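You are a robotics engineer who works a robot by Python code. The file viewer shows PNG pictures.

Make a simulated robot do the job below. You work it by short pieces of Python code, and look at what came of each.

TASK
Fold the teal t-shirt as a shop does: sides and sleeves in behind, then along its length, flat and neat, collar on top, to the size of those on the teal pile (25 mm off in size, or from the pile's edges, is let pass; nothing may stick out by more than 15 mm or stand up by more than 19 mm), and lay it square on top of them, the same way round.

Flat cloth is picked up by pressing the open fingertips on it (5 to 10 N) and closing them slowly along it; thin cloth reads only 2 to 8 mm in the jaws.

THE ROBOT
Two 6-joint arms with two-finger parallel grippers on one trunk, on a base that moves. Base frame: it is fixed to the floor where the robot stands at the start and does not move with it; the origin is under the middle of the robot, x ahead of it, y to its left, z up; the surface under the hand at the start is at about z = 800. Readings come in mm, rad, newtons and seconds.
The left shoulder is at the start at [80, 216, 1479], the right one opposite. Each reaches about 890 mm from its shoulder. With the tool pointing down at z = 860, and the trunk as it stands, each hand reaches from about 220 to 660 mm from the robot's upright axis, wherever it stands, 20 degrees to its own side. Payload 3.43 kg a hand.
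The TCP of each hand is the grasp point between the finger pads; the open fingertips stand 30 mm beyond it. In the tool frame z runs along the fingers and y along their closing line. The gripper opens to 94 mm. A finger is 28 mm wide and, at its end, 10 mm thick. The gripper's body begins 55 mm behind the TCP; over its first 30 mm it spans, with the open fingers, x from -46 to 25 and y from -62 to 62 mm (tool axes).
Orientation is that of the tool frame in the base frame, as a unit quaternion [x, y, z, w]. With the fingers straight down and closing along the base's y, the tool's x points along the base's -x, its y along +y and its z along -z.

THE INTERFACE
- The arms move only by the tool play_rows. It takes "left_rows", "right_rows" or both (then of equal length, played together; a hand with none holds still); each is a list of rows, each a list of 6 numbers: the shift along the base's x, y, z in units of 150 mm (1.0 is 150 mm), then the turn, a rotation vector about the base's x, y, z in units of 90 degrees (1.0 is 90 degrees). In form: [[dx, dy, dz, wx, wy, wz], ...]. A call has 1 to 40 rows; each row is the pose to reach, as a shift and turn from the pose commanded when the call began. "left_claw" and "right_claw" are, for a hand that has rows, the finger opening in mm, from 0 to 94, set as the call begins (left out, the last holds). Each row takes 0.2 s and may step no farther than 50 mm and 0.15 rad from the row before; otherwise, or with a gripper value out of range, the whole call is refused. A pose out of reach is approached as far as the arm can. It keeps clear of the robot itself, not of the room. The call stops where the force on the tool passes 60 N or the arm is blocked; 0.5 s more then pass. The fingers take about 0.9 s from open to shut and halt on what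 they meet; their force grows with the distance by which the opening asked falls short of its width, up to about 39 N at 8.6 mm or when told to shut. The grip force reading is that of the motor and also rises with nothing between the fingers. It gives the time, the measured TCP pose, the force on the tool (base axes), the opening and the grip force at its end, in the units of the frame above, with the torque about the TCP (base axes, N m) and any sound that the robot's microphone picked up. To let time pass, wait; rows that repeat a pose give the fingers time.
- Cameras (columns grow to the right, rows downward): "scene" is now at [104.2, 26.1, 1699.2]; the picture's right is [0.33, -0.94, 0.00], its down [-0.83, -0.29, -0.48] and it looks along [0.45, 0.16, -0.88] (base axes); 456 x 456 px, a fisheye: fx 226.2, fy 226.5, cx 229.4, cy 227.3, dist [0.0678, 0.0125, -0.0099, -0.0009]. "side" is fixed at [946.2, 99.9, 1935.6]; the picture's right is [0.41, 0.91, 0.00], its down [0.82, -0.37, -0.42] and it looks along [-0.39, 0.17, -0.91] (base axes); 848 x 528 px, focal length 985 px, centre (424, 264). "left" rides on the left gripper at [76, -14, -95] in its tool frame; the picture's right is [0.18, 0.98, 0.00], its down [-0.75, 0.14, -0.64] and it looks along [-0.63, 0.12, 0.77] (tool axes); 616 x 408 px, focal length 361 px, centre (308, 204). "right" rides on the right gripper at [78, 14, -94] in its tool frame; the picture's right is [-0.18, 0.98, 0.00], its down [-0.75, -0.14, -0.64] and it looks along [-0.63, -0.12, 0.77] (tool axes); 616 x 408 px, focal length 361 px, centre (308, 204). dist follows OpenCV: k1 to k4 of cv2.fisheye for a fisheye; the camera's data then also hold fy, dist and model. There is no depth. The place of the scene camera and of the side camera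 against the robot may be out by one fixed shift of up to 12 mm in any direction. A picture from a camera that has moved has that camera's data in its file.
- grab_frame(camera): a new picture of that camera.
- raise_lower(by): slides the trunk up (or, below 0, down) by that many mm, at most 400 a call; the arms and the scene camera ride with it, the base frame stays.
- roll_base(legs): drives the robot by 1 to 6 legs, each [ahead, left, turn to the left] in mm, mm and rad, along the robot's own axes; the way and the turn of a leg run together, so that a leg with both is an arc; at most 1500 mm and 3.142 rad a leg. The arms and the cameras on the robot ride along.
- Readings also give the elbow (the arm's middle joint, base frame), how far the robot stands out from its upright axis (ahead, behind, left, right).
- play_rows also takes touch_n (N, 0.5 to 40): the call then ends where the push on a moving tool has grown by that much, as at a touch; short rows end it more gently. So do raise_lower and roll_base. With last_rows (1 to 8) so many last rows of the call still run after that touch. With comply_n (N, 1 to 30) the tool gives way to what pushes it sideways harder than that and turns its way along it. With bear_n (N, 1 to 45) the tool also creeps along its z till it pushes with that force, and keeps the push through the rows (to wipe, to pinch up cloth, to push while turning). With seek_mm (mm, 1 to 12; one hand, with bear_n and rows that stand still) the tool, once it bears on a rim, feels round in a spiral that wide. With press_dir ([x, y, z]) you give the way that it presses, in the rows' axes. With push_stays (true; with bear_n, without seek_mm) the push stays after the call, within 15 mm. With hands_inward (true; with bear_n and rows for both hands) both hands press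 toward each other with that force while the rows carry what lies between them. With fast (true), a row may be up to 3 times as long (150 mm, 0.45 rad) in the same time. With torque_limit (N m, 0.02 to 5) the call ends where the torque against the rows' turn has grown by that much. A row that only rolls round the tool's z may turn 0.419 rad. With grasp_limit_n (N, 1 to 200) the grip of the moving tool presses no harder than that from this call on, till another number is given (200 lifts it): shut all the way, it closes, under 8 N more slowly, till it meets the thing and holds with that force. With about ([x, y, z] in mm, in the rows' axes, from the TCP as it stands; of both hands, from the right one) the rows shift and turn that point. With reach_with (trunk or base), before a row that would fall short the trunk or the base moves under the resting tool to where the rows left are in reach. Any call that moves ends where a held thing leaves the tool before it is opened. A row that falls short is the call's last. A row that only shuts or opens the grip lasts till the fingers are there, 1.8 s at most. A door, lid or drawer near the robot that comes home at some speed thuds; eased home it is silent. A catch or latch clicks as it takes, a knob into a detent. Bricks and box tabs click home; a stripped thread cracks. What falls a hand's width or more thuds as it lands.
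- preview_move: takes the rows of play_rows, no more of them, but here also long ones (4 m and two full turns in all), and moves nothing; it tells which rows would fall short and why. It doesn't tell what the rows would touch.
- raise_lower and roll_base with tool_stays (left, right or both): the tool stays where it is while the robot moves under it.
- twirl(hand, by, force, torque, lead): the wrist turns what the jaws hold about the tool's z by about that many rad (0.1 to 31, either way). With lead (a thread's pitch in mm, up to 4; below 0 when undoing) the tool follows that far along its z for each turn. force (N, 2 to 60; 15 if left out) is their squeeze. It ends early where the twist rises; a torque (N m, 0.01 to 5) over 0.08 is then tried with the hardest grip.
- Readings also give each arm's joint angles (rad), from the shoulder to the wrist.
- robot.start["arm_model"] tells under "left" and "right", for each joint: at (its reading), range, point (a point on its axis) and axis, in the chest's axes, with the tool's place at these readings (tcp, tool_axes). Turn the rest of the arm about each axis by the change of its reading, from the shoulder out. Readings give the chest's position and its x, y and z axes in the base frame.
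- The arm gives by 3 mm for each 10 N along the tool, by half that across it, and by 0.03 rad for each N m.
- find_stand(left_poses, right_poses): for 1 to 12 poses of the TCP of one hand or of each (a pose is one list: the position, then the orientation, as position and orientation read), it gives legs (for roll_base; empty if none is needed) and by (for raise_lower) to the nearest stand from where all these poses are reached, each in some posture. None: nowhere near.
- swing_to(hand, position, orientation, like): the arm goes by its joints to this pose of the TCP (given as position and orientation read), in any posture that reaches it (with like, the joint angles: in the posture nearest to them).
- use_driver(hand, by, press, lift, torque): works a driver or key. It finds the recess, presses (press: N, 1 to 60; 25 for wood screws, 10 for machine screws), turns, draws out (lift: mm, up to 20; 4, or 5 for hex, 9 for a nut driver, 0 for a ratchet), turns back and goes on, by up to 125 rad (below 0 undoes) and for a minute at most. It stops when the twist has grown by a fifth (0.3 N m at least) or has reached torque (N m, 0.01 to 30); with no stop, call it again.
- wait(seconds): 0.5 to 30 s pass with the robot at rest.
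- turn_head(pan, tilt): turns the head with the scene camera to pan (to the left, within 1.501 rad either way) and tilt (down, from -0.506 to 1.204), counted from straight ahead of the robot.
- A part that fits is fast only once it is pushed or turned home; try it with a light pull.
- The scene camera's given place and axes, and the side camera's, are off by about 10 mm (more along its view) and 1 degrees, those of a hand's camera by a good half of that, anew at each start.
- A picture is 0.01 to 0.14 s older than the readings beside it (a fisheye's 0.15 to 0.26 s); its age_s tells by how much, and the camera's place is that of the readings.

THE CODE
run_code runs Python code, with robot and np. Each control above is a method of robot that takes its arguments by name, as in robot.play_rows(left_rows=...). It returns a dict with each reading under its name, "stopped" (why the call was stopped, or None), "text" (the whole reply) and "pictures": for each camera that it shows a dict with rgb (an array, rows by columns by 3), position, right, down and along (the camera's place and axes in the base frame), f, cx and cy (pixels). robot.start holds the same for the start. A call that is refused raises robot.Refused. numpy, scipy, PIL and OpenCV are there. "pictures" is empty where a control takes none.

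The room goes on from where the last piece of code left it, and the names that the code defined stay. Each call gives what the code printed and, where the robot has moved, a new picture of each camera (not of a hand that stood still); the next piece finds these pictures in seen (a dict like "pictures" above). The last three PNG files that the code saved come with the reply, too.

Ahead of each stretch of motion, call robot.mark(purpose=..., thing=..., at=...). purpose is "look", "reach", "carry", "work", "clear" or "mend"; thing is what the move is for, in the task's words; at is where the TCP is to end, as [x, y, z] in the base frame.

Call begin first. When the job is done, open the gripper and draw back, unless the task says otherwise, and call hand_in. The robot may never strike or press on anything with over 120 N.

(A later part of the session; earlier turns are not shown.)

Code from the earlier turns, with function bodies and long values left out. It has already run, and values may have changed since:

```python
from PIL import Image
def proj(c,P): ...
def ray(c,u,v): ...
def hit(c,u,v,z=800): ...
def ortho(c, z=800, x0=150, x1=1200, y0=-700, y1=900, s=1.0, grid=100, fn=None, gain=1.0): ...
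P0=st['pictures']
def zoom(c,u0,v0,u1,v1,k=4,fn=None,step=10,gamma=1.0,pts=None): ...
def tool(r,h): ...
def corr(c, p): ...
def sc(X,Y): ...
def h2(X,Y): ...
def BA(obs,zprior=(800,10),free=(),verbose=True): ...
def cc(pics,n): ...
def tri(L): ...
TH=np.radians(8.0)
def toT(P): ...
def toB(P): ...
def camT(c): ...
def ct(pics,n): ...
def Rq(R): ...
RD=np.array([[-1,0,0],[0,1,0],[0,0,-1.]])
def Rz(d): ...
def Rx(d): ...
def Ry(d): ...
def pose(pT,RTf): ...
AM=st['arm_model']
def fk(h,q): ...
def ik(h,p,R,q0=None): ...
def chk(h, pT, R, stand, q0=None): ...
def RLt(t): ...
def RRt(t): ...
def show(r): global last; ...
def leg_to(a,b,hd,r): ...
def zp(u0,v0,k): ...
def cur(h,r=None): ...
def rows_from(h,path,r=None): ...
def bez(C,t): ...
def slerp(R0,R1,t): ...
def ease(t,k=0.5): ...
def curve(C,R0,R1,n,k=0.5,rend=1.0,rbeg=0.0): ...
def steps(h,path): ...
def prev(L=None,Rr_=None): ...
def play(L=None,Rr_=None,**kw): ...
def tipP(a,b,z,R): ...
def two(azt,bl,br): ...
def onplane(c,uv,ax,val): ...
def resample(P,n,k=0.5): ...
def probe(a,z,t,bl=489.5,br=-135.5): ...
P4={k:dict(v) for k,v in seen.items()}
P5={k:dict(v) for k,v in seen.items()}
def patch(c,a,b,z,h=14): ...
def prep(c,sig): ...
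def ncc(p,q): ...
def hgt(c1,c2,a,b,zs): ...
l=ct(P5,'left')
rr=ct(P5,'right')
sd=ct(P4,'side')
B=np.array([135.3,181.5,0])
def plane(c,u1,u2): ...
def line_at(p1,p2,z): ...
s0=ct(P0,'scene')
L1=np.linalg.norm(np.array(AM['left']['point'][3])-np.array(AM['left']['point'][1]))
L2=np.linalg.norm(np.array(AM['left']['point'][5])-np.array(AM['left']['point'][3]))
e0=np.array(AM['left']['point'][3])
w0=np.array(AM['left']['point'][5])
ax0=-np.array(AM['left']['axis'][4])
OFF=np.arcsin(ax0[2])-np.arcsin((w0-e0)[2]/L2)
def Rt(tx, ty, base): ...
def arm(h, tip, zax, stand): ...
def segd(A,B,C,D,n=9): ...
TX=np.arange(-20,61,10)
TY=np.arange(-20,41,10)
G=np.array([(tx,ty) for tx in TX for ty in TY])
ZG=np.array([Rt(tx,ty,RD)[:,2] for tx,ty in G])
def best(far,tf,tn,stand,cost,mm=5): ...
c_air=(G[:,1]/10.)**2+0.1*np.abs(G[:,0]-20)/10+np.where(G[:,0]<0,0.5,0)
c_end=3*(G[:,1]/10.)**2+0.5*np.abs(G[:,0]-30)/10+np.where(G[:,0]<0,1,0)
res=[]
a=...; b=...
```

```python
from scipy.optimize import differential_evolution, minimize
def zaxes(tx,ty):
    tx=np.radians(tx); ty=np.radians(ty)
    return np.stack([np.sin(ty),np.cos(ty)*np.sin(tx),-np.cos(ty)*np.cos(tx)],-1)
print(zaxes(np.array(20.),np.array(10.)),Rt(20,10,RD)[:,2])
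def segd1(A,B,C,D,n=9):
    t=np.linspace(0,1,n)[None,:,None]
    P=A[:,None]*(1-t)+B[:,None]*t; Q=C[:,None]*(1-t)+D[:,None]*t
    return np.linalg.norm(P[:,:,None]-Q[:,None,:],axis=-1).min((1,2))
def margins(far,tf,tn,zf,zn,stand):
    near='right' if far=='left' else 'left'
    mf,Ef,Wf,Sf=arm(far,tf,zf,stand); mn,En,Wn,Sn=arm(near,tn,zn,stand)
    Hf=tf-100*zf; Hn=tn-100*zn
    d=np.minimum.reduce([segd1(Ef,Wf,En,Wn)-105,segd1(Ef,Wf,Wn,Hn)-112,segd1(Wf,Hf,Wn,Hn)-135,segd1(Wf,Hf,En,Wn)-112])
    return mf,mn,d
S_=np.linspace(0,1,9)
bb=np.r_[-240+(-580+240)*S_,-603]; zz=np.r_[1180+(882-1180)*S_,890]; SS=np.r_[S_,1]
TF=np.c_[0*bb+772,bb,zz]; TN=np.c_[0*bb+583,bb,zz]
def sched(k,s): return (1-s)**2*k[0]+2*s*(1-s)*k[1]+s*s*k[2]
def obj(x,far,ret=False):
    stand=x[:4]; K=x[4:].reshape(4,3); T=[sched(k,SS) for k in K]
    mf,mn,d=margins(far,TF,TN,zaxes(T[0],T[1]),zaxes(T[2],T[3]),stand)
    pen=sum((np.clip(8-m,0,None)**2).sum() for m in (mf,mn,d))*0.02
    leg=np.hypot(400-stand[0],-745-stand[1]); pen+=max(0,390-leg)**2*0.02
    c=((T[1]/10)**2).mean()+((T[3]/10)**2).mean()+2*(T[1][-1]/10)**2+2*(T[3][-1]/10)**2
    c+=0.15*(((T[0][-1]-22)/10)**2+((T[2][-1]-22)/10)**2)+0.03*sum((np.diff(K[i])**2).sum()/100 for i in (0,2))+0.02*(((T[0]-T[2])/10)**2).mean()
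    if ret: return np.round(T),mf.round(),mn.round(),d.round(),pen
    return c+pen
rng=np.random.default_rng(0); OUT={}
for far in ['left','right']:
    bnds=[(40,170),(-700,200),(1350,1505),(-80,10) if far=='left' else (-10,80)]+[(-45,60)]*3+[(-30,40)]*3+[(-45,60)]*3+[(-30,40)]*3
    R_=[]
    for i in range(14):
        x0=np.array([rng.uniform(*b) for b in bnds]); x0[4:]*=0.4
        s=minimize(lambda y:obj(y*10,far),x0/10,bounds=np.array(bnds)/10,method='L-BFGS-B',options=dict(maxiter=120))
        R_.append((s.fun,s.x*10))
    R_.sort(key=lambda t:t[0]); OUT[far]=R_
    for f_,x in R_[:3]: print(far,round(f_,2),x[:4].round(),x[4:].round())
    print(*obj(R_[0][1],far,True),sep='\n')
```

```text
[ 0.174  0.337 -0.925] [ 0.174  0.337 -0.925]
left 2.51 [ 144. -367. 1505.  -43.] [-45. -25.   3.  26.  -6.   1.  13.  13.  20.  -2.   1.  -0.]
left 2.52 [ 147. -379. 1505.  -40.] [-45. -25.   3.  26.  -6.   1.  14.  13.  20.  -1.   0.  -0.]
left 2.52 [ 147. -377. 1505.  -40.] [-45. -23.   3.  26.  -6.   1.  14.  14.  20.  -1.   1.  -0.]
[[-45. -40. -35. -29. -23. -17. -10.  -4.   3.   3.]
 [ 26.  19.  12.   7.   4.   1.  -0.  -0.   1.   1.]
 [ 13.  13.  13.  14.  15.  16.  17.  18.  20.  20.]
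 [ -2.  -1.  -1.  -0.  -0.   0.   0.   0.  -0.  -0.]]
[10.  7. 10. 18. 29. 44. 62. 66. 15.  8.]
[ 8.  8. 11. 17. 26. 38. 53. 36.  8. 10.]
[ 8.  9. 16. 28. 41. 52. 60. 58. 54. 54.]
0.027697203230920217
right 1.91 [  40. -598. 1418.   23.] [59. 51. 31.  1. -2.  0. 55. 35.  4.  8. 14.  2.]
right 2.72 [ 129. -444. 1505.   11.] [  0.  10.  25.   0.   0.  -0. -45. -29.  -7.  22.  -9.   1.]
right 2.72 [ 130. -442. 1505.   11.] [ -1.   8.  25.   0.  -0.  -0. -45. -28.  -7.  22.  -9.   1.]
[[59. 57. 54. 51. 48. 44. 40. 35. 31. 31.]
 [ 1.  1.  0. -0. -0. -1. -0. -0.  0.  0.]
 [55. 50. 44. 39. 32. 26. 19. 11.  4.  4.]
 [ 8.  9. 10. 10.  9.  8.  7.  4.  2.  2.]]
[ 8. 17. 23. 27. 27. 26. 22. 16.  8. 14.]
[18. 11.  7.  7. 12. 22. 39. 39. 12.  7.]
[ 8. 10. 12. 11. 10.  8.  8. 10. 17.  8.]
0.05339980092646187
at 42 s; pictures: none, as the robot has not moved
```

```python
LAY=np.array([[-235,1162],[-285,1145],[-335,1101],[-385,1056],[-435,1012],[-485,967],[-535,922],[-578,883],[-606,892],[-600,930]],float)
SS=np.array([0,.125,.27,.42,.57,.72,.87,1,1,1])
TF=np.c_[0*SS+776,LAY]; TN=np.c_[0*SS+581,LAY]
SL=np.linspace(0,1,10)
def liftpath(da,db,s):
    # da only once the cloth is nearly clear of the table
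    z=806+(1162-806)*np.clip(s/0.85,0,1); b=174+db*s**1.5; a=da*np.clip((s-0.7)/0.3,0,1)
    return a,b,z
def obj2(x,ret=False):
    a2,b2,zc,hd,a1,b1=x[:6]; K=x[6:18].reshape(4,3); M=x[18:22]; T=[sched(k,SS) for k in K]
    m1=margins('right',TF,TN,zaxes(T[0],T[1]),zaxes(T[2],T[3]),(a2,b2,zc,hd))
    da=83-a2+a1; db=(-235-b2+b1)-174
    a,b,z=liftpath(da,db,SL); U=[sched([0,M[i],K[i,0]],SL) for i in range(4)]
    m2=margins('right',np.c_[693+a,b,z],np.c_[498+a,b,z],zaxes(U[0],U[1]),zaxes(U[2],U[3]),(a1,b1,zc,hd))
    pen=sum((np.clip(8-m,0,None)**2).sum() for m in m1+m2)*0.02
    pen+=max(0,400-np.hypot(400-a2,-745-b2))**2*0.02
    c=((T[1]/10)**2).mean()+((T[3]/10)**2).mean()+2*(T[1][-1]/10)**2+2*(T[3][-1]/10)**2+0.7*(((U[1]/10)**2).mean()+((U[3]/10)**2).mean())
    c+=0.15*(((T[0][-1]-22)/10)**2+((T[2][-1]-22)/10)**2)+0.03*sum((np.diff(K[i])**2).sum()/100 for i in (0,2))+0.02*(((T[0]-T[2])/10)**2).mean()+0.02*(((U[0]-U[2])/10)**2).mean()
    c+=(da/100)**2*0.6+(db/200)**2*0.2
    if ret: return np.round(T),*[m.round() for m in m1],np.round(U),*[m.round() for m in m2],pen,da,db
    return c+pen
bnds=[(-20,170),(-750,-300),(1350,1505),(0,70),(0,170),(-200,150)]+([(-20,60)]*3+[(-30,40)]*3)*2+[(-20,60),(-30,40)]*2
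R_=[]
for i in range(10):
    x0=np.r_[40,-598,1418,23,110,30,OUT['right'][0][1][4:],30,0,30,5]+rng.normal(size=22)*np.r_[30,60,40,12,30,50,[8]*16]*(i>0)
    x0=np.clip(x0,*np.array(bnds).T)
    s=minimize(lambda y:obj2(y*10),x0/10,bounds=np.array(bnds)/10,method='L-BFGS-B',options=dict(maxiter=200))
    R_.append((s.fun,s.x*10))
R_.sort(key=lambda t:t[0]); OPT=R_
for f_,x in R_[:5]: print(round(f_,2),x[:6].round(),x[6:].round())
print(*obj2(R_[0][1],True),sep='\n')
```

```text
3.26 [  10. -662. 1350.   33.   34.  -39.] [60. 43. 26.  7. -5.  0. 53. 36.  4.  3.  0.  4. 60. -8. 60. 21.]
3.26 [  10. -662. 1350.   33.   34.  -39.] [60. 43. 26.  7. -5.  0. 53. 36.  4.  3.  0.  4. 60. -8. 60. 21.]
3.26 [  10. -662. 1350.   33.   34.  -40.] [60. 43. 26.  7. -5.  0. 54. 36.  4.  3.  0.  4. 60. -8. 60. 21.]
3.26 [  10. -662. 1350.   33.   34.  -39.] [60. 43. 26.  7. -5.  0. 53. 36.  4.  3. -0.  4. 60. -8. 60. 21.]
3.26 [  10. -662. 1350.   33.   34.  -39.] [60. 43. 26.  7. -5.  0. 54. 35.  4.  3.  0.  4. 60. -8. 60. 21.]
[[60. 56. 51. 46. 41. 36. 31. 26. 26. 26.]
 [ 7.  4.  2. -0. -1. -1. -1.  0.  0.  0.]
 [53. 49. 43. 36. 29. 21. 12.  4.  4.  4.]
 [ 3.  3.  2.  2.  2.  3.  3.  4.  4.  4.]]
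[ 8. 20. 25. 28. 30. 31. 30. 28. 36. 49.]
[31. 15.  8.  8. 15. 31. 21. 11.  7. 20.]
[ 8. 10.  8.  8.  9.  9. 12. 17.  8. 11.]
[[ 0. 13. 24. 33. 41. 48. 53. 57. 59. 60.]
 [ 0. -1. -2. -3. -2. -2. -0.  1.  4.  7.]
 [ 0. 13. 23. 33. 40. 46. 50. 53. 54. 53.]
 [ 0.  4.  8. 10. 11. 12. 11.  9.  7.  3.]]
[ 7. 43. 67. 69. 73. 79. 88. 86. 50.  8.]
[57. 39. 25. 17. 12.  9.  7. 10. 18. 31.]
[10.  7.  9. 17. 27. 37. 47. 43. 29.  8.]
0.12659807924372146
106.7706476474844
213.69012020567214
at 42 s; pictures: none, as the robot has not moved
```

```python
robot.mark(purpose='look',thing='teal pile and the floor before it',at=list(last['right_position']))
r=robot.turn_head(pan=-0.7,tilt=1.0); show(r)
c=robot.grab_frame(camera='scene'); 
P8={k:dict(v) for k,v in c['pictures'].items()}
zoom(P8['scene'],0,0,456,456,3,'z1.png',gamma=0.7,step=20)
ortho(ct(P8,'scene'),z=0,x0=-800,x1=900,y0=-2200,y1=200,s=0.5,grid=200,fn='z2.png',gain=1.5);
```

```text
t 43.4 stopped None
left T [718.2 488.8 899.5] zax [-0.01 -0.   -1.  ] F [-1.8  1.6  0.1] gap 28.3 grip 0.1 q [0.178, 0.485, 0.0, 0.979, 0.0, -1.47, -1.747]
right T [ 718.4 -135.9  900.5] zax [-0.01  0.   -1.  ] F [-0.9 -2.  -0.2] gap 28.1 grip 0.1 q [0.202, 0.487, 0.0, 0.977, 0.0, -1.47, -1.765]
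base T [135.4 181.5] head 0.08 chest z 1478.8
at 43 s; pictures: scene, side, z1.png, z2.png
```

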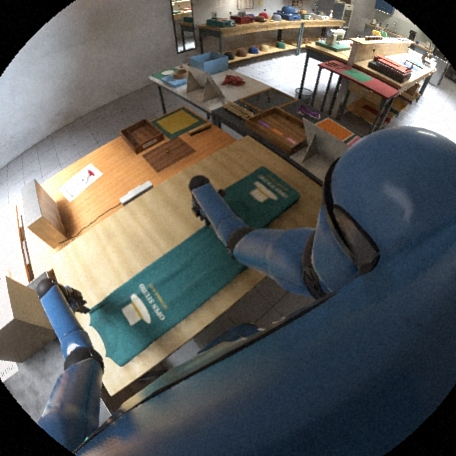

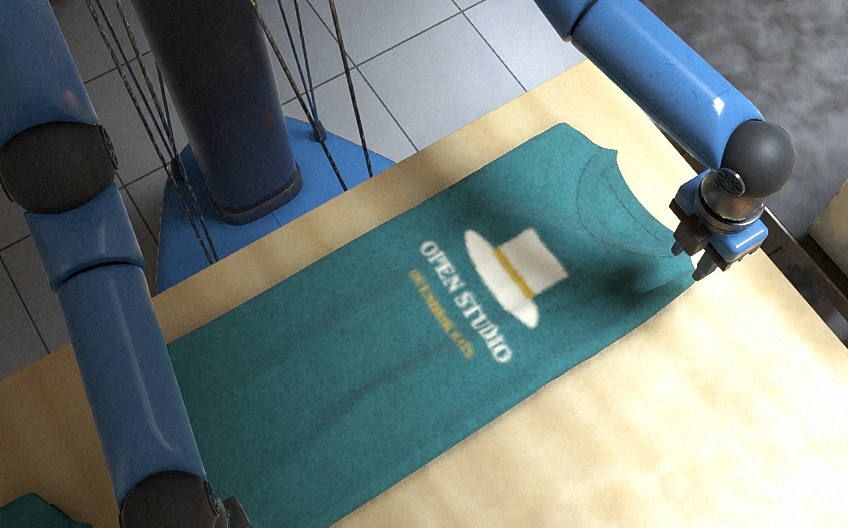

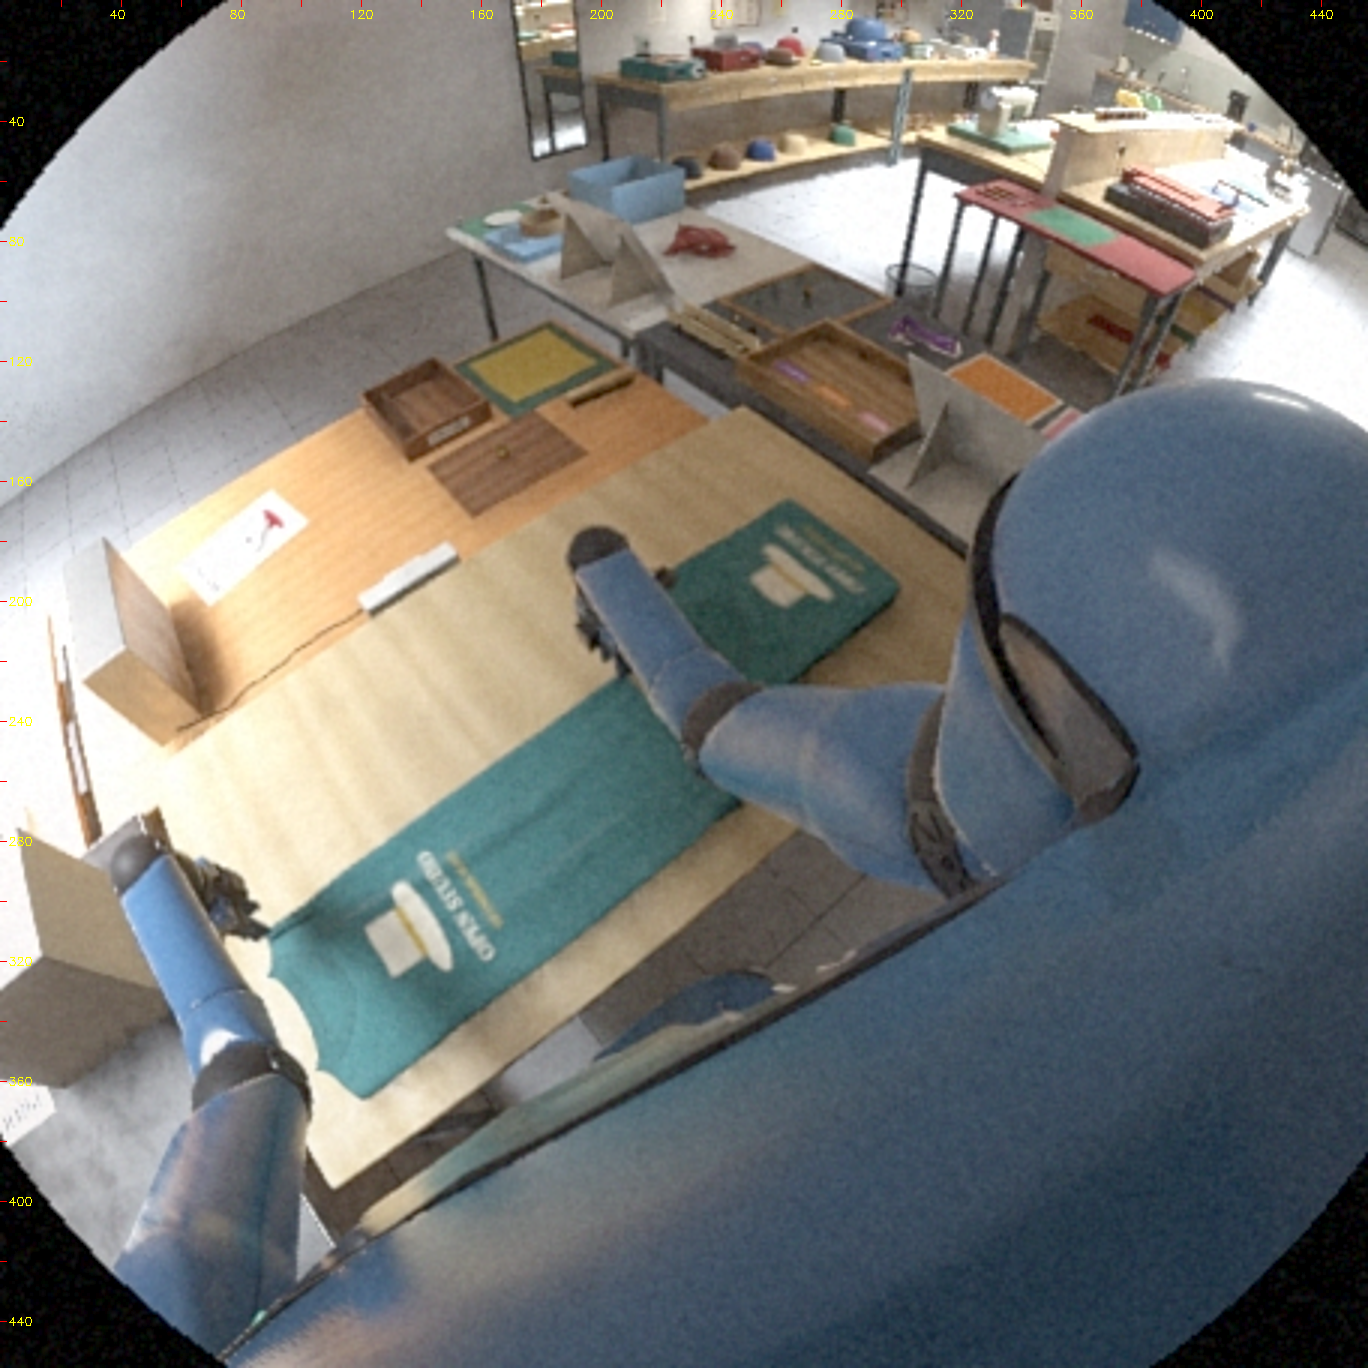

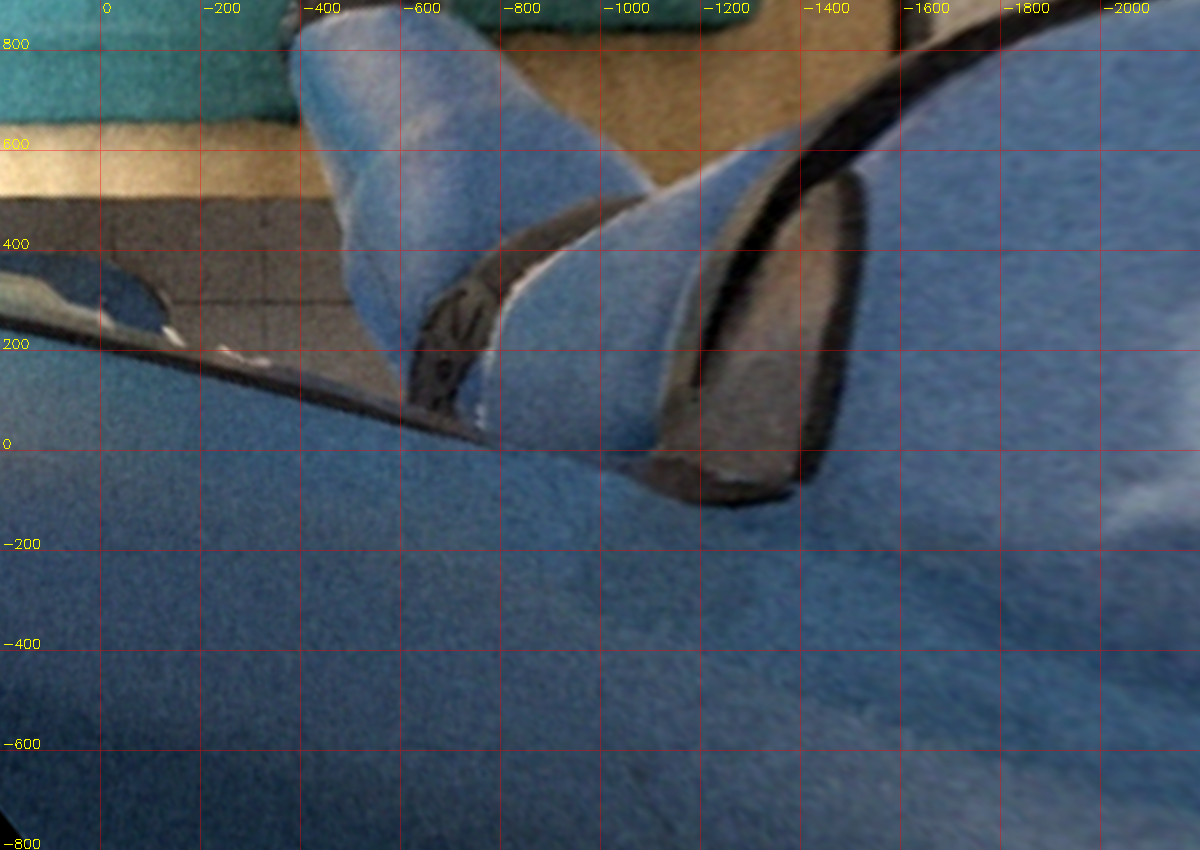

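```python
x=OPT[0][1].copy(); RF=Rz(180)@RD
def plan(x,af=693,an=498):
    a2,b2,zc,hd,a1,b1=x[:6]; K=x[6:18].reshape(4,3); M=x[18:22]; T=[sched(k,SS) for k in K]
    da=83-a2+a1; db=(-235-b2+b1)-174
    a,b,z=liftpath(da,db,SL); U=[sched([0,M[i],K[i,0]],SL) for i in range(4)]
    lf=[tipP(af+a[i],b[i],z[i],Rt(U[0][i],U[1][i],RF)) for i in range(len(SL))]
    ln=[tipP(an+a[i],b[i],z[i],Rt(U[2][i],U[3][i],RD)) for i in range(len(SL))]
    yf=[tipP(af+83,*LAY[i],Rt(T[0][i],T[1][i],RF)) for i in range(len(SS))]
    yn=[tipP(an+83,*LAY[i],Rt(T[2][i],T[3][i],RD)) for i in range(len(SS))]
    return (a1,b1,zc,hd),(a2,b2,zc,hd),lf,ln,yf,yn
def stand_now():
    b=last['robot x, y, heading']; p=toT([b[0],b[1],0]); return (p[0],p[1],last['chest position'][2],np.degrees(b[2]-TH))
def emu(path,stand):
    s=stand_now(); H=Rz(s[3]-stand[3])
    return [(H@(p-np.array(stand[:3]))+np.array(s[:3]),H@R) for p,R in path]
S1,S2,lf,ln,yf,yn=plan(x)
for h,A,B in [('right',lf,yf),('left',ln,yn)]:
    q=np.array([-0.1,0.5,0,1.2,0,-1.6,-2.4]) if h=='right' else np.array([-0.5,0.2,0,1.8,0,-1.8,0.])
    for (p,R),s in [(a,S1) for a in A]+[(a,S2) for a in B]:
        q,e,mg,P=chk(h,p,R,s,q); print(h,q.round(2),round(e),mg.min().round(2),P[3].round())
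pl,Rl=cur('left'); pr,Rr=cur('right')
EL=emu(ln,S1)+emu(yn,S2); ER=emu(lf,S1)+emu(yf,S2)
EL=[((pl+EL[0][0])/2,slerp(Rl,EL[0][1],.5))]+EL; ER=[((pr+ER[0][0])/2,slerp(Rr,ER[0][1],.5))]+ER
print(robot.preview_move(left_rows=rows_from('left',EL),right_rows=rows_from('right',ER))['text'])
```

```text
right [-0.07  0.78  0.    0.66 -0.   -1.44 -2.5 ] 0 0.5 [ 444.  -11. 1119.]
right [-0.    0.66  0.    1.01  0.2  -1.57 -2.56] 0 0.44 [ 430.  -42. 1087.]
right [ 0.04  0.63  0.    1.17  0.38 -1.62 -2.57] 0 0.39 [ 427.  -57. 1078.]
right [ 0.07  0.62  0.    1.27  0.53 -1.62 -2.56] 0 0.38 [ 429.  -63. 1077.]
right [ 0.08  0.63  0.    1.34  0.65 -1.61 -2.52] 0 0.4 [ 432.  -63. 1079.]
right [ 0.06  0.66  0.    1.38  0.73 -1.57 -2.47] 0 0.43 [ 437.  -57. 1086.]
right [ 0.04  0.7   0.    1.41  0.77 -1.53 -2.41] 0 0.48 [ 443.  -46. 1096.]
right [ 0.02  0.82  0.    1.29  0.79 -1.46 -2.4 ] 0 0.55 [ 465.  -28. 1129.]
right [ 0.01  0.97  0.    1.05  0.79 -1.33 -2.45] 0 0.55 [ 489.   -8. 1176.]
right [-0.01  1.15  0.    0.66  0.81 -1.12 -2.58] 0 0.42 [ 507.   12. 1237.]
right [-0.01  1.15  0.    0.66  0.81 -1.12 -2.58] 0 0.42 [ 483. -611. 1237.]
right [ 0.05  1.08  0.    0.8   0.79 -1.3  -2.57] 0 0.43 [ 487. -634. 1213.]
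right [ 0.11  1.02  0.    0.85  0.76 -1.41 -2.61] 0 0.39 [ 488. -656. 1191.]
right [ 0.17  0.96  0.    0.88  0.72 -1.49 -2.67] 0 0.33 [ 486. -677. 1172.]
right [ 0.22  0.9   0.    0.9   0.67 -1.55 -2.73] 0 0.27 [ 482. -696. 1154.]
right [ 0.27  0.85  0.    0.9   0.6  -1.57 -2.8 ] 0 0.2 [ 477. -715. 1138.]
right [ 0.32  0.79  0.    0.9   0.52 -1.57 -2.87] 0 0.13 [ 470. -732. 1123.]
right [ 0.37  0.75  0.    0.88  0.45 -1.54 -2.93] 0 0.07 [ 463. -746. 1111.]
right [ 0.41  0.73  0.    0.95  0.45 -1.6  -2.95] 0 0.05 [ 460. -759. 1105.]
right [ 0.4   0.74  0.    1.05  0.45 -1.69 -2.9 ] 0 0.1 [ 462. -756. 1108.]
left [-0.59  0.46  0.    1.23  0.   -1.69  0.02] 0 0.32 [ 178.  181. 1041.]
left [-0.68  0.42  0.    1.41 -0.23 -1.78  0.05] 0 0.23 [ 166.  165. 1035.]
left [-0.74  0.41  0.    1.53 -0.44 -1.84 -0.  ] 0 0.16 [ 162.  155. 1033.]
left [-0.77  0.42  0.    1.61 -0.62 -1.88 -0.09] 0 0.12 [ 162.  150. 1034.]
left [-0.77  0.43  0.    1.68 -0.77 -1.91 -0.21] 0 0.1 [ 167.  148. 1037.]
left [-0.76  0.46  0.    1.73 -0.89 -1.92 -0.34] 0 0.08 [ 176.  149. 1042.]
left [-0.72  0.51  0.    1.77 -0.98 -1.93 -0.48] 0 0.07 [ 192.  153. 1052.]
left [-0.67  0.64  0.    1.68 -1.02 -1.92 -0.56] 0 0.09 [ 230.  161. 1082.]
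left [-0.61  0.8   0.    1.47 -1.01 -1.88 -0.56] 0 0.13 [ 270.  174. 1123.]
left [-0.55  0.94  0.    1.17 -0.97 -1.82 -0.46] 0 0.19 [ 300.  192. 1168.]
left [-0.55  0.94  0.    1.17 -0.97 -1.82 -0.46] 0 0.19 [ 277. -430. 1168.]
left [-0.61  0.95  0.    1.15 -0.92 -1.9  -0.39] 0 0.11 [ 278. -450. 1170.]
left [-0.66  0.93  0.    1.11 -0.81 -1.93 -0.26] 0 0.08 [ 273. -467. 1163.]
left [-0.71  0.91  0.    1.05 -0.68 -1.93 -0.13] 0 0.08 [ 268. -480. 1158.]
left [-0.75  0.9   0.    0.99 -0.53 -1.9  -0.  ] 0 0.11 [ 264. -492. 1154.]
left [-0.78  0.89  0.    0.91 -0.37 -1.81  0.11] 0 0.19 [ 260. -501. 1151.]
left [-0.81  0.88  0.    0.81 -0.22 -1.68  0.2 ] 0 0.32 [ 256. -509. 1148.]
left [-0.82  0.88  0.    0.7  -0.09 -1.53  0.25] 0 0.48 [ 256. -514. 1149.]
left [-0.87  0.93  0.    0.65 -0.09 -1.52  0.3 ] 0 0.49 [ 260. -529. 1162.]
left [-0.86  0.91  0.    0.8  -0.09 -1.66  0.28] 0 0.35 [ 257. -525. 1156.]
every row is in reach
at 43 s; pictures: scene, side
```

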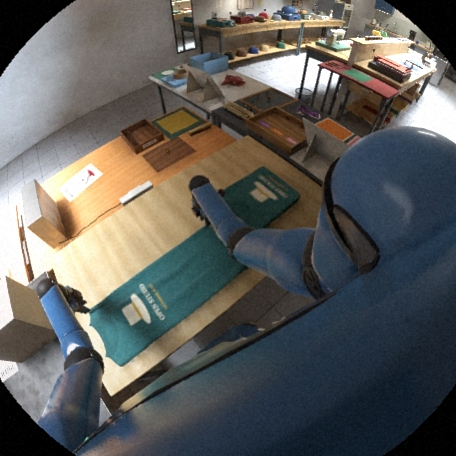

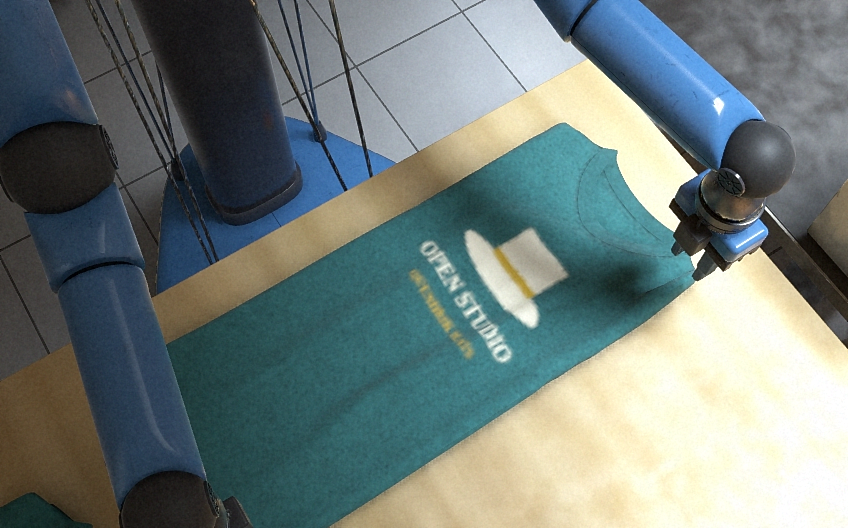

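```python
import re
def pv(EL,ER):
    pl,Rl=cur('left'); pr,Rr=cur('right')
    e0l=emu(ln,S1)[0]; e0r=emu(lf,S1)[0]
    EL=[((pl+e0l[0])/2,slerp(Rl,e0l[1],.5)),e0l]+EL; ER=[((pr+e0r[0])/2,slerp(Rr,e0r[1],.5)),e0r]+ER
    return robot.preview_move(left_rows=rows_from('left',EL),right_rows=rows_from('right',ER))['text'][:330]
for d in (15,30,45,60,80):
    sh=np.array([d,0,0.])
    print(d,'pinch',pv(emu([(ln[0][0]+sh,ln[0][1])],S1),emu(lf[:1],S1)))
    print(d,'end',pv(emu([(yn[8][0]+sh,yn[8][1])],S2),emu([yf[8]],S2)))
    print(d,'top',pv(emu([(yn[1][0]+sh,yn[1][1])],S2),emu([yf[1]],S2)))
```

```text
15 pinch every row is in reach
15 end every row is in reach
15 top every row is in reach
30 pinch every row is in reach
30 end left hand would fall short: row 3 (row 3: the arm is stretched; short by 22.0 mm and 0.017 rad; the last pose is in reach with the trunk moved by -150.0 mm; with reach_with the robot looks for a place from which the rows are in reach)
30 top every row is in reach
45 pinch every row is in reach
45 end left hand would fall short: row 3 (row 3: the arm is stretched; short by 45.0 mm and 0.017 rad; the last pose is in reach with the trunk moved by -150.0 mm; with reach_with the robot looks for a place from which the rows are in reach)
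45 top every row is in reach
60 pinch every row is in reach
60 end left hand would fall short: row 3 (row 3: the arm is stretched; short by 65.0 mm and 0.017 rad; no clear posture reaches the last pose from here; it does with the base 0.0 mm ahead and -100.0 to the left and the trunk moved by -150.0; with reach_with the robot looks for a place from which the rows are in reach)
60 top every row is in reach
80 pinch left hand would fall short: row 3 (row 3: the arm would meet the other arm; short by 19.0 mm and 0.0 rad; another posture of the arm reaches the last pose; with reach_with the robot looks for a place from which the rows are in reach)
80 end left hand would fall short: row 3 (row 3: the arm is stretched; short by 91.0 mm and 0.035 rad; no clear posture reaches the last pose from here; it does with the base 71.0 mm ahead and -71.0 to the left and the trunk moved by -150.0; with reach_with the robot looks for a place from which the rows are in reach)
80 top left hand would fall short: row 3 (row 3: the arm is stretched; short by 17.0 mm and 0.035 rad; no clear posture reaches the last pose from here; it does with the base 100.0 mm ahead and 0.0 to the left; it does with the tool turned by [0.227, -0.384, -0.262] rad about the base axes; with reach_with the robot looks for a place f
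at 43 s; pictures: scene, side
```

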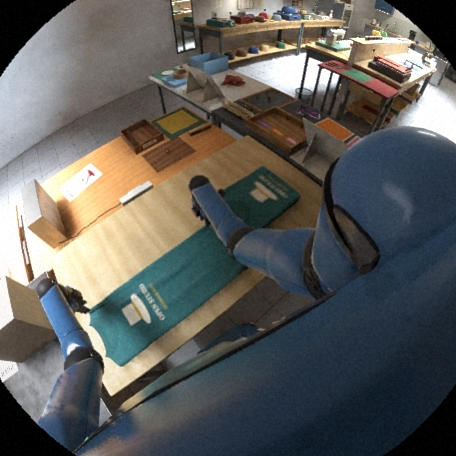

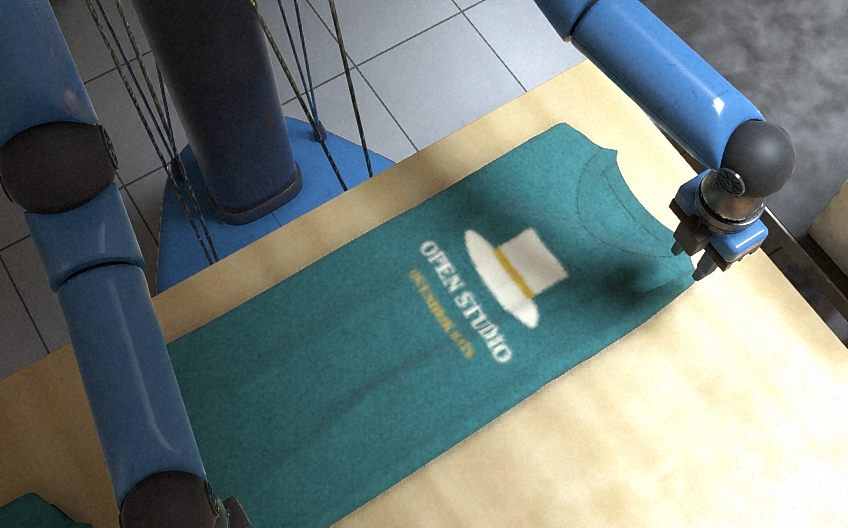

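```python
def margins(far,tf,tn,zf,zn,stand):
    near='right' if far=='left' else 'left'
    mf,Ef,Wf,Sf=arm(far,tf,zf,stand); mn,En,Wn,Sn=arm(near,tn,zn,stand)
    Hf=tf-100*zf; Hn=tn-100*zn
    d=np.minimum.reduce([segd1(Ef,Wf,En,Wn)-92,segd1(Ef,Wf,Wn,Hn)-99,segd1(Wf,Hf,Wn,Hn)-130,segd1(Wf,Hf,En,Wn)-99])
    fa=(Wf-Ef); D=np.hypot(fa[:,0],fa[:,1]); sl=np.arctan2(fa[:,2],D)+OFF; fa=np.c_[fa[:,0]/D*np.cos(sl),fa[:,1]/D*np.cos(sl),np.sin(sl)]
    n=np.cross(fa,zf); n/=np.linalg.norm(n,axis=1)[:,None]
    tx=np.arctan2(zf[:,1],-zf[:,2]); y=-np.c_[0*tx,np.cos(tx),np.sin(tx)]
    q7=np.arccos(np.clip((n*y).sum(1),-1,1))
    rf=np.linalg.norm(Wf-Sf,axis=1); rn=np.linalg.norm(Wn-Sn,axis=1)
    return np.minimum.reduce([mf,(2.9-q7)*200,665-rf]),np.minimum(mn,665-rn),d
bnds[1]=(-640,-300); bnds[2]=(1350,1505)
x0=np.clip(x,*np.array(bnds).T)
s=minimize(lambda y:obj2(y*10),x0/10,bounds=np.array(bnds)/10,method='L-BFGS-B',options=dict(maxiter=300)); x2=s.x*10
print(s.fun,x2.round()); print(*obj2(x2,True),sep='\n')
S1,S2,lf,ln,yf,yn=plan(x2)
print(pv(emu(ln,S1)+emu(yn,S2),emu(lf,S1)+emu(yf,S2)))
```

```text
4.990493313827722 [  16. -640. 1350.   31.   26.    4.   60.   36.    9.    7.   -6.    2.
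   58.   37.   -6.    4.   12.    3.   60.   -7.   60.   24.]
[[60. 54. 47. 40. 32. 24. 16.  9.  9.  9.]
 [ 7.  4.  1. -1. -1. -1. -0.  2.  2.  2.]
 [58. 53. 45. 37. 27. 16.  5. -6. -6. -6.]
 [ 4.  6.  7.  8.  7.  7.  5.  3.  3.  3.]]
[ 8. 17. 19. 20. 21. 22. 20. 12.  4.  9.]
[30. 16.  9.  7. 12. 26. 31. 10.  7. 21.]
[ 8. 13. 12. 10.  8.  8. 10. 16.  8.  7.]
[[ 0. 13. 24. 33. 41. 48. 53. 57. 59. 60.]
 [ 0. -1. -2. -2. -2. -1. -0.  2.  4.  7.]
 [ 0. 13. 24. 33. 41. 48. 52. 56. 58. 58.]
 [ 0.  5.  9. 11. 13. 13. 12. 11.  8.  4.]]
[ 7. 41. 54. 60. 65. 72. 82. 81. 47.  8.]
[58. 39. 24. 15. 10.  8.  7. 11. 19. 30.]
[11.  8. 11. 20. 30. 40. 49. 47. 31.  8.]
0.3855208296907603
93.16117393653599
235.13050967736945
every row is in reach
at 43 s; pictures: scene, side
```

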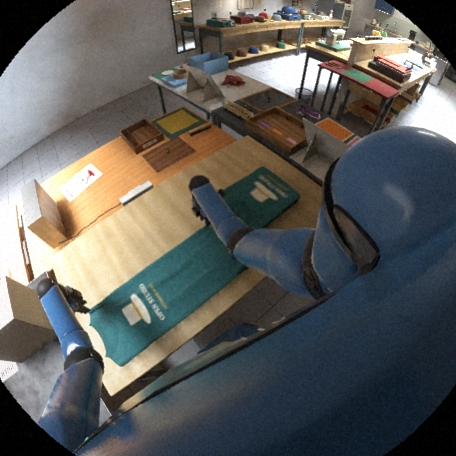

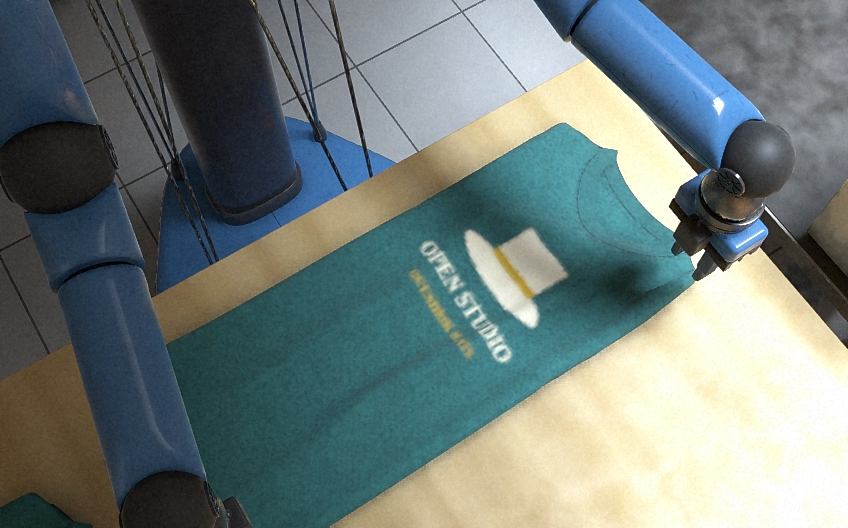

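```python
def margins(far,tf,tn,zf,zn,stand):
    near='right' if far=='left' else 'left'
    mf,Ef,Wf,Sf=arm(far,tf,zf,stand); mn,En,Wn,Sn=arm(near,tn,zn,stand)
    Hf=tf-100*zf; Hn=tn-100*zn
    d=np.minimum.reduce([segd1(Ef,Wf,En,Wn)-92,segd1(Ef,Wf,Wn,Hn)-99,segd1(Wf,Hf,Wn,Hn)-170,segd1(Wf,Hf,En,Wn)-99])
    rf=np.linalg.norm(Wf-Sf,axis=1); rn=np.linalg.norm(Wn-Sn,axis=1)
    return np.minimum(mf,665-rf),np.minimum(mn,665-rn),d
x0=np.clip(x,*np.array(bnds).T)
s=minimize(lambda y:obj2(y*10),x0/10,bounds=np.array(bnds)/10,method='L-BFGS-B',options=dict(maxiter=300)); x3=s.x*10
print(s.fun,x3.round()); print(*obj2(x3,True),sep='\n')
RF=RD
S1,S2,lf,ln,yf,yn=plan(x3)
print(pv(emu(ln,S1)+emu(yn,S2),emu(lf,S1)+emu(yf,S2)))
for d in (10,20,30):
    sh=np.array([d,0,0.])
    print(d,pv(emu(ln,S1)+emu(yn,S2),emu([(p-sh,R) for p,R in lf],S1)+emu([(p-sh,R) for p,R in yf],S2)))
```

```text
3.8891556012256987 [  16. -640. 1350.   30.   27.    6.   60.   42.   25.    7.   -5.    0.
   58.   42.    3.    4.    7.    5.   60.   -7.   60.   24.]
[[60. 56. 50. 45. 40. 35. 29. 25. 25. 25.]
 [ 7.  4.  2. -0. -1. -2. -1.  0.  0.  0.]
 [58. 54. 48. 40. 32. 23. 12.  3.  3.  3.]
 [ 4.  5.  5.  6.  6.  6.  5.  5.  5.  5.]]
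[ 8. 19. 22. 24. 25. 25. 23. 21. 29. 42.]
[30. 16.  9.  7. 12. 26. 25. 11.  6. 20.]
[ 8. 10. 11.  8.  8. 11. 17. 27. 18. 21.]
[[ 0. 13. 24. 33. 41. 48. 53. 57. 59. 60.]
 [ 0. -1. -2. -2. -2. -1. -0.  2.  4.  7.]
 [ 0. 13. 24. 33. 41. 48. 53. 56. 58. 58.]
 [ 0.  5.  9. 11. 13. 13. 13. 11.  8.  4.]]
[ 7. 41. 63. 62. 65. 72. 82. 81. 47.  8.]
[58. 38. 24. 14. 10.  8.  7. 12. 19. 30.]
[11.  8. 11. 20. 30. 41. 47. 41. 31.  8.]
0.16430623852716542
93.5899490269407
236.60844872078872
every row is in reach
10 every row is in reach
20 every row is in reach
30 every row is in reach
at 43 s; pictures: scene, side
```

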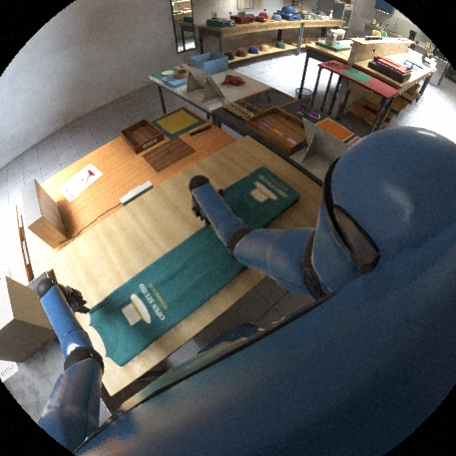

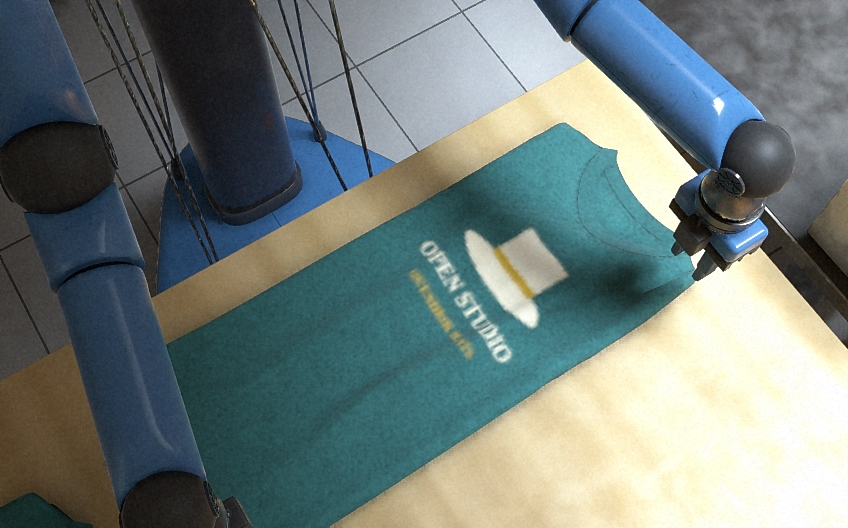

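```python
robot.mark(purpose='reach',thing='teal t-shirt, mid-length line',at=list(toB([693,174,836])))
lg=leg_to(S1[0],S1[1],S1[3],last); print(lg)
r=robot.roll_base(legs=[lg]); show(r)
if r['stopped'] is None:
    dz=last['chest position'][2]-1350
    pl,Rl=cur('left'); pr,Rr=cur('right')
    L=curve([pl,[430,380,1000],[498,174,862+dz]],Rl,RD,16,k=0.5,rend=0.95)
    R_=curve([pr,[693,90,960],[693,174,862+dz]],Rr,RD,16,k=0.5,rend=0.8)
    print(steps('left',L),steps('right',R_))
    t=robot.preview_move(left_rows=rows_from('left',L),right_rows=rows_from('right',R_))['text']; print(t)
    if 'every row' in t:
        r=play(L,R_,left_claw=60,right_claw=60)
        if r['stopped'] is None and min(cur('left')[0][2],cur('right')[0][2])-(last['chest position'][2]-1350)>850:
            r=robot.raise_lower(by=1350-last['chest position'][2]); show(r)
```

```text
[-153.1251979757253, -142.6802886565685, 0.5307763640546861]
t 45.5 stopped None
left T [376.3 569.7 898. ] zax [-0.   -0.01 -1.  ] F [-1.4  0.9  0.1] gap 28.3 grip 0.0 q [0.178, 0.485, 0.0, 0.979, 0.0, -1.47, -1.747]
right T [694.   31.9 899.7] zax [-0.01 -0.01 -1.  ] F [ 0.8 -0.6  1.1] gap 28.1 grip 0.1 q [0.202, 0.487, 0.0, 0.977, 0.0, -1.47, -1.765]
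base T [27.8  4.8] head 30.73 chest z 1478.7
[33.074  0.068] [13.178  0.164]
every row is in reach
Traceback (most recent call last):
  File "code44", line 13, in <module>
    r=play(L,R_,left_claw=60,right_claw=60)
  File "code11", line 40, in play
    r=robot.play_rows(**kw); show(r); return r
Refused: row 1 steps farther than a row can; nothing moved
at 45 s; pictures: scene, right, left, side
```

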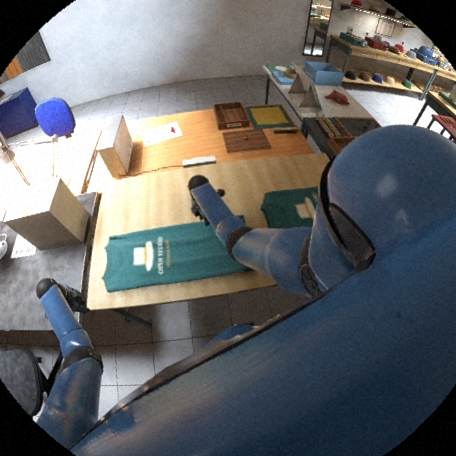

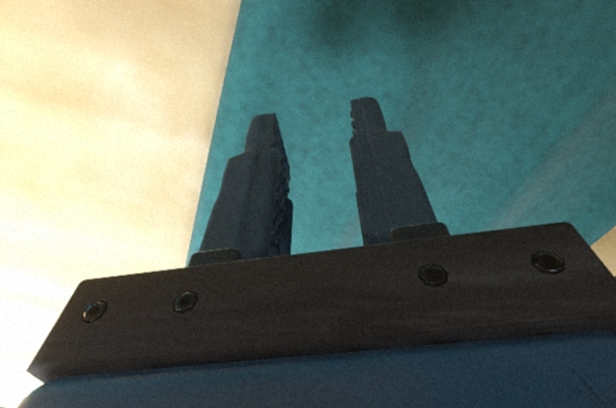

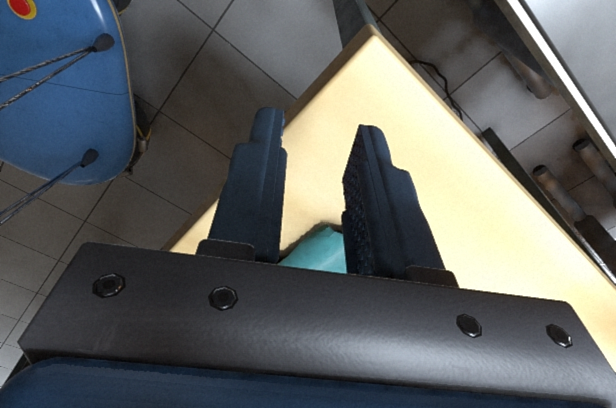

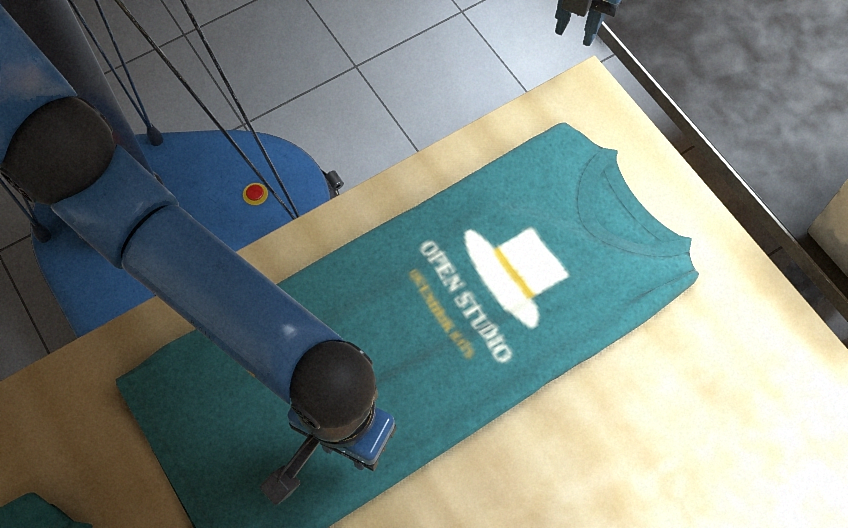

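```python
P9={k:dict(v) for k,v in seen.items()}
ortho(ct(P9,'side'),z=810,x0=350,x1=850,y0=-250,y1=650,s=1.7,grid=50,fn='z1.png');
ortho(ct(P9,'scene'),z=810,x0=350,x1=900,y0=-450,y1=650,s=1.4,grid=50,fn='z2.png');
```

```text
at 45 s; pictures: z1.png, z2.png
```

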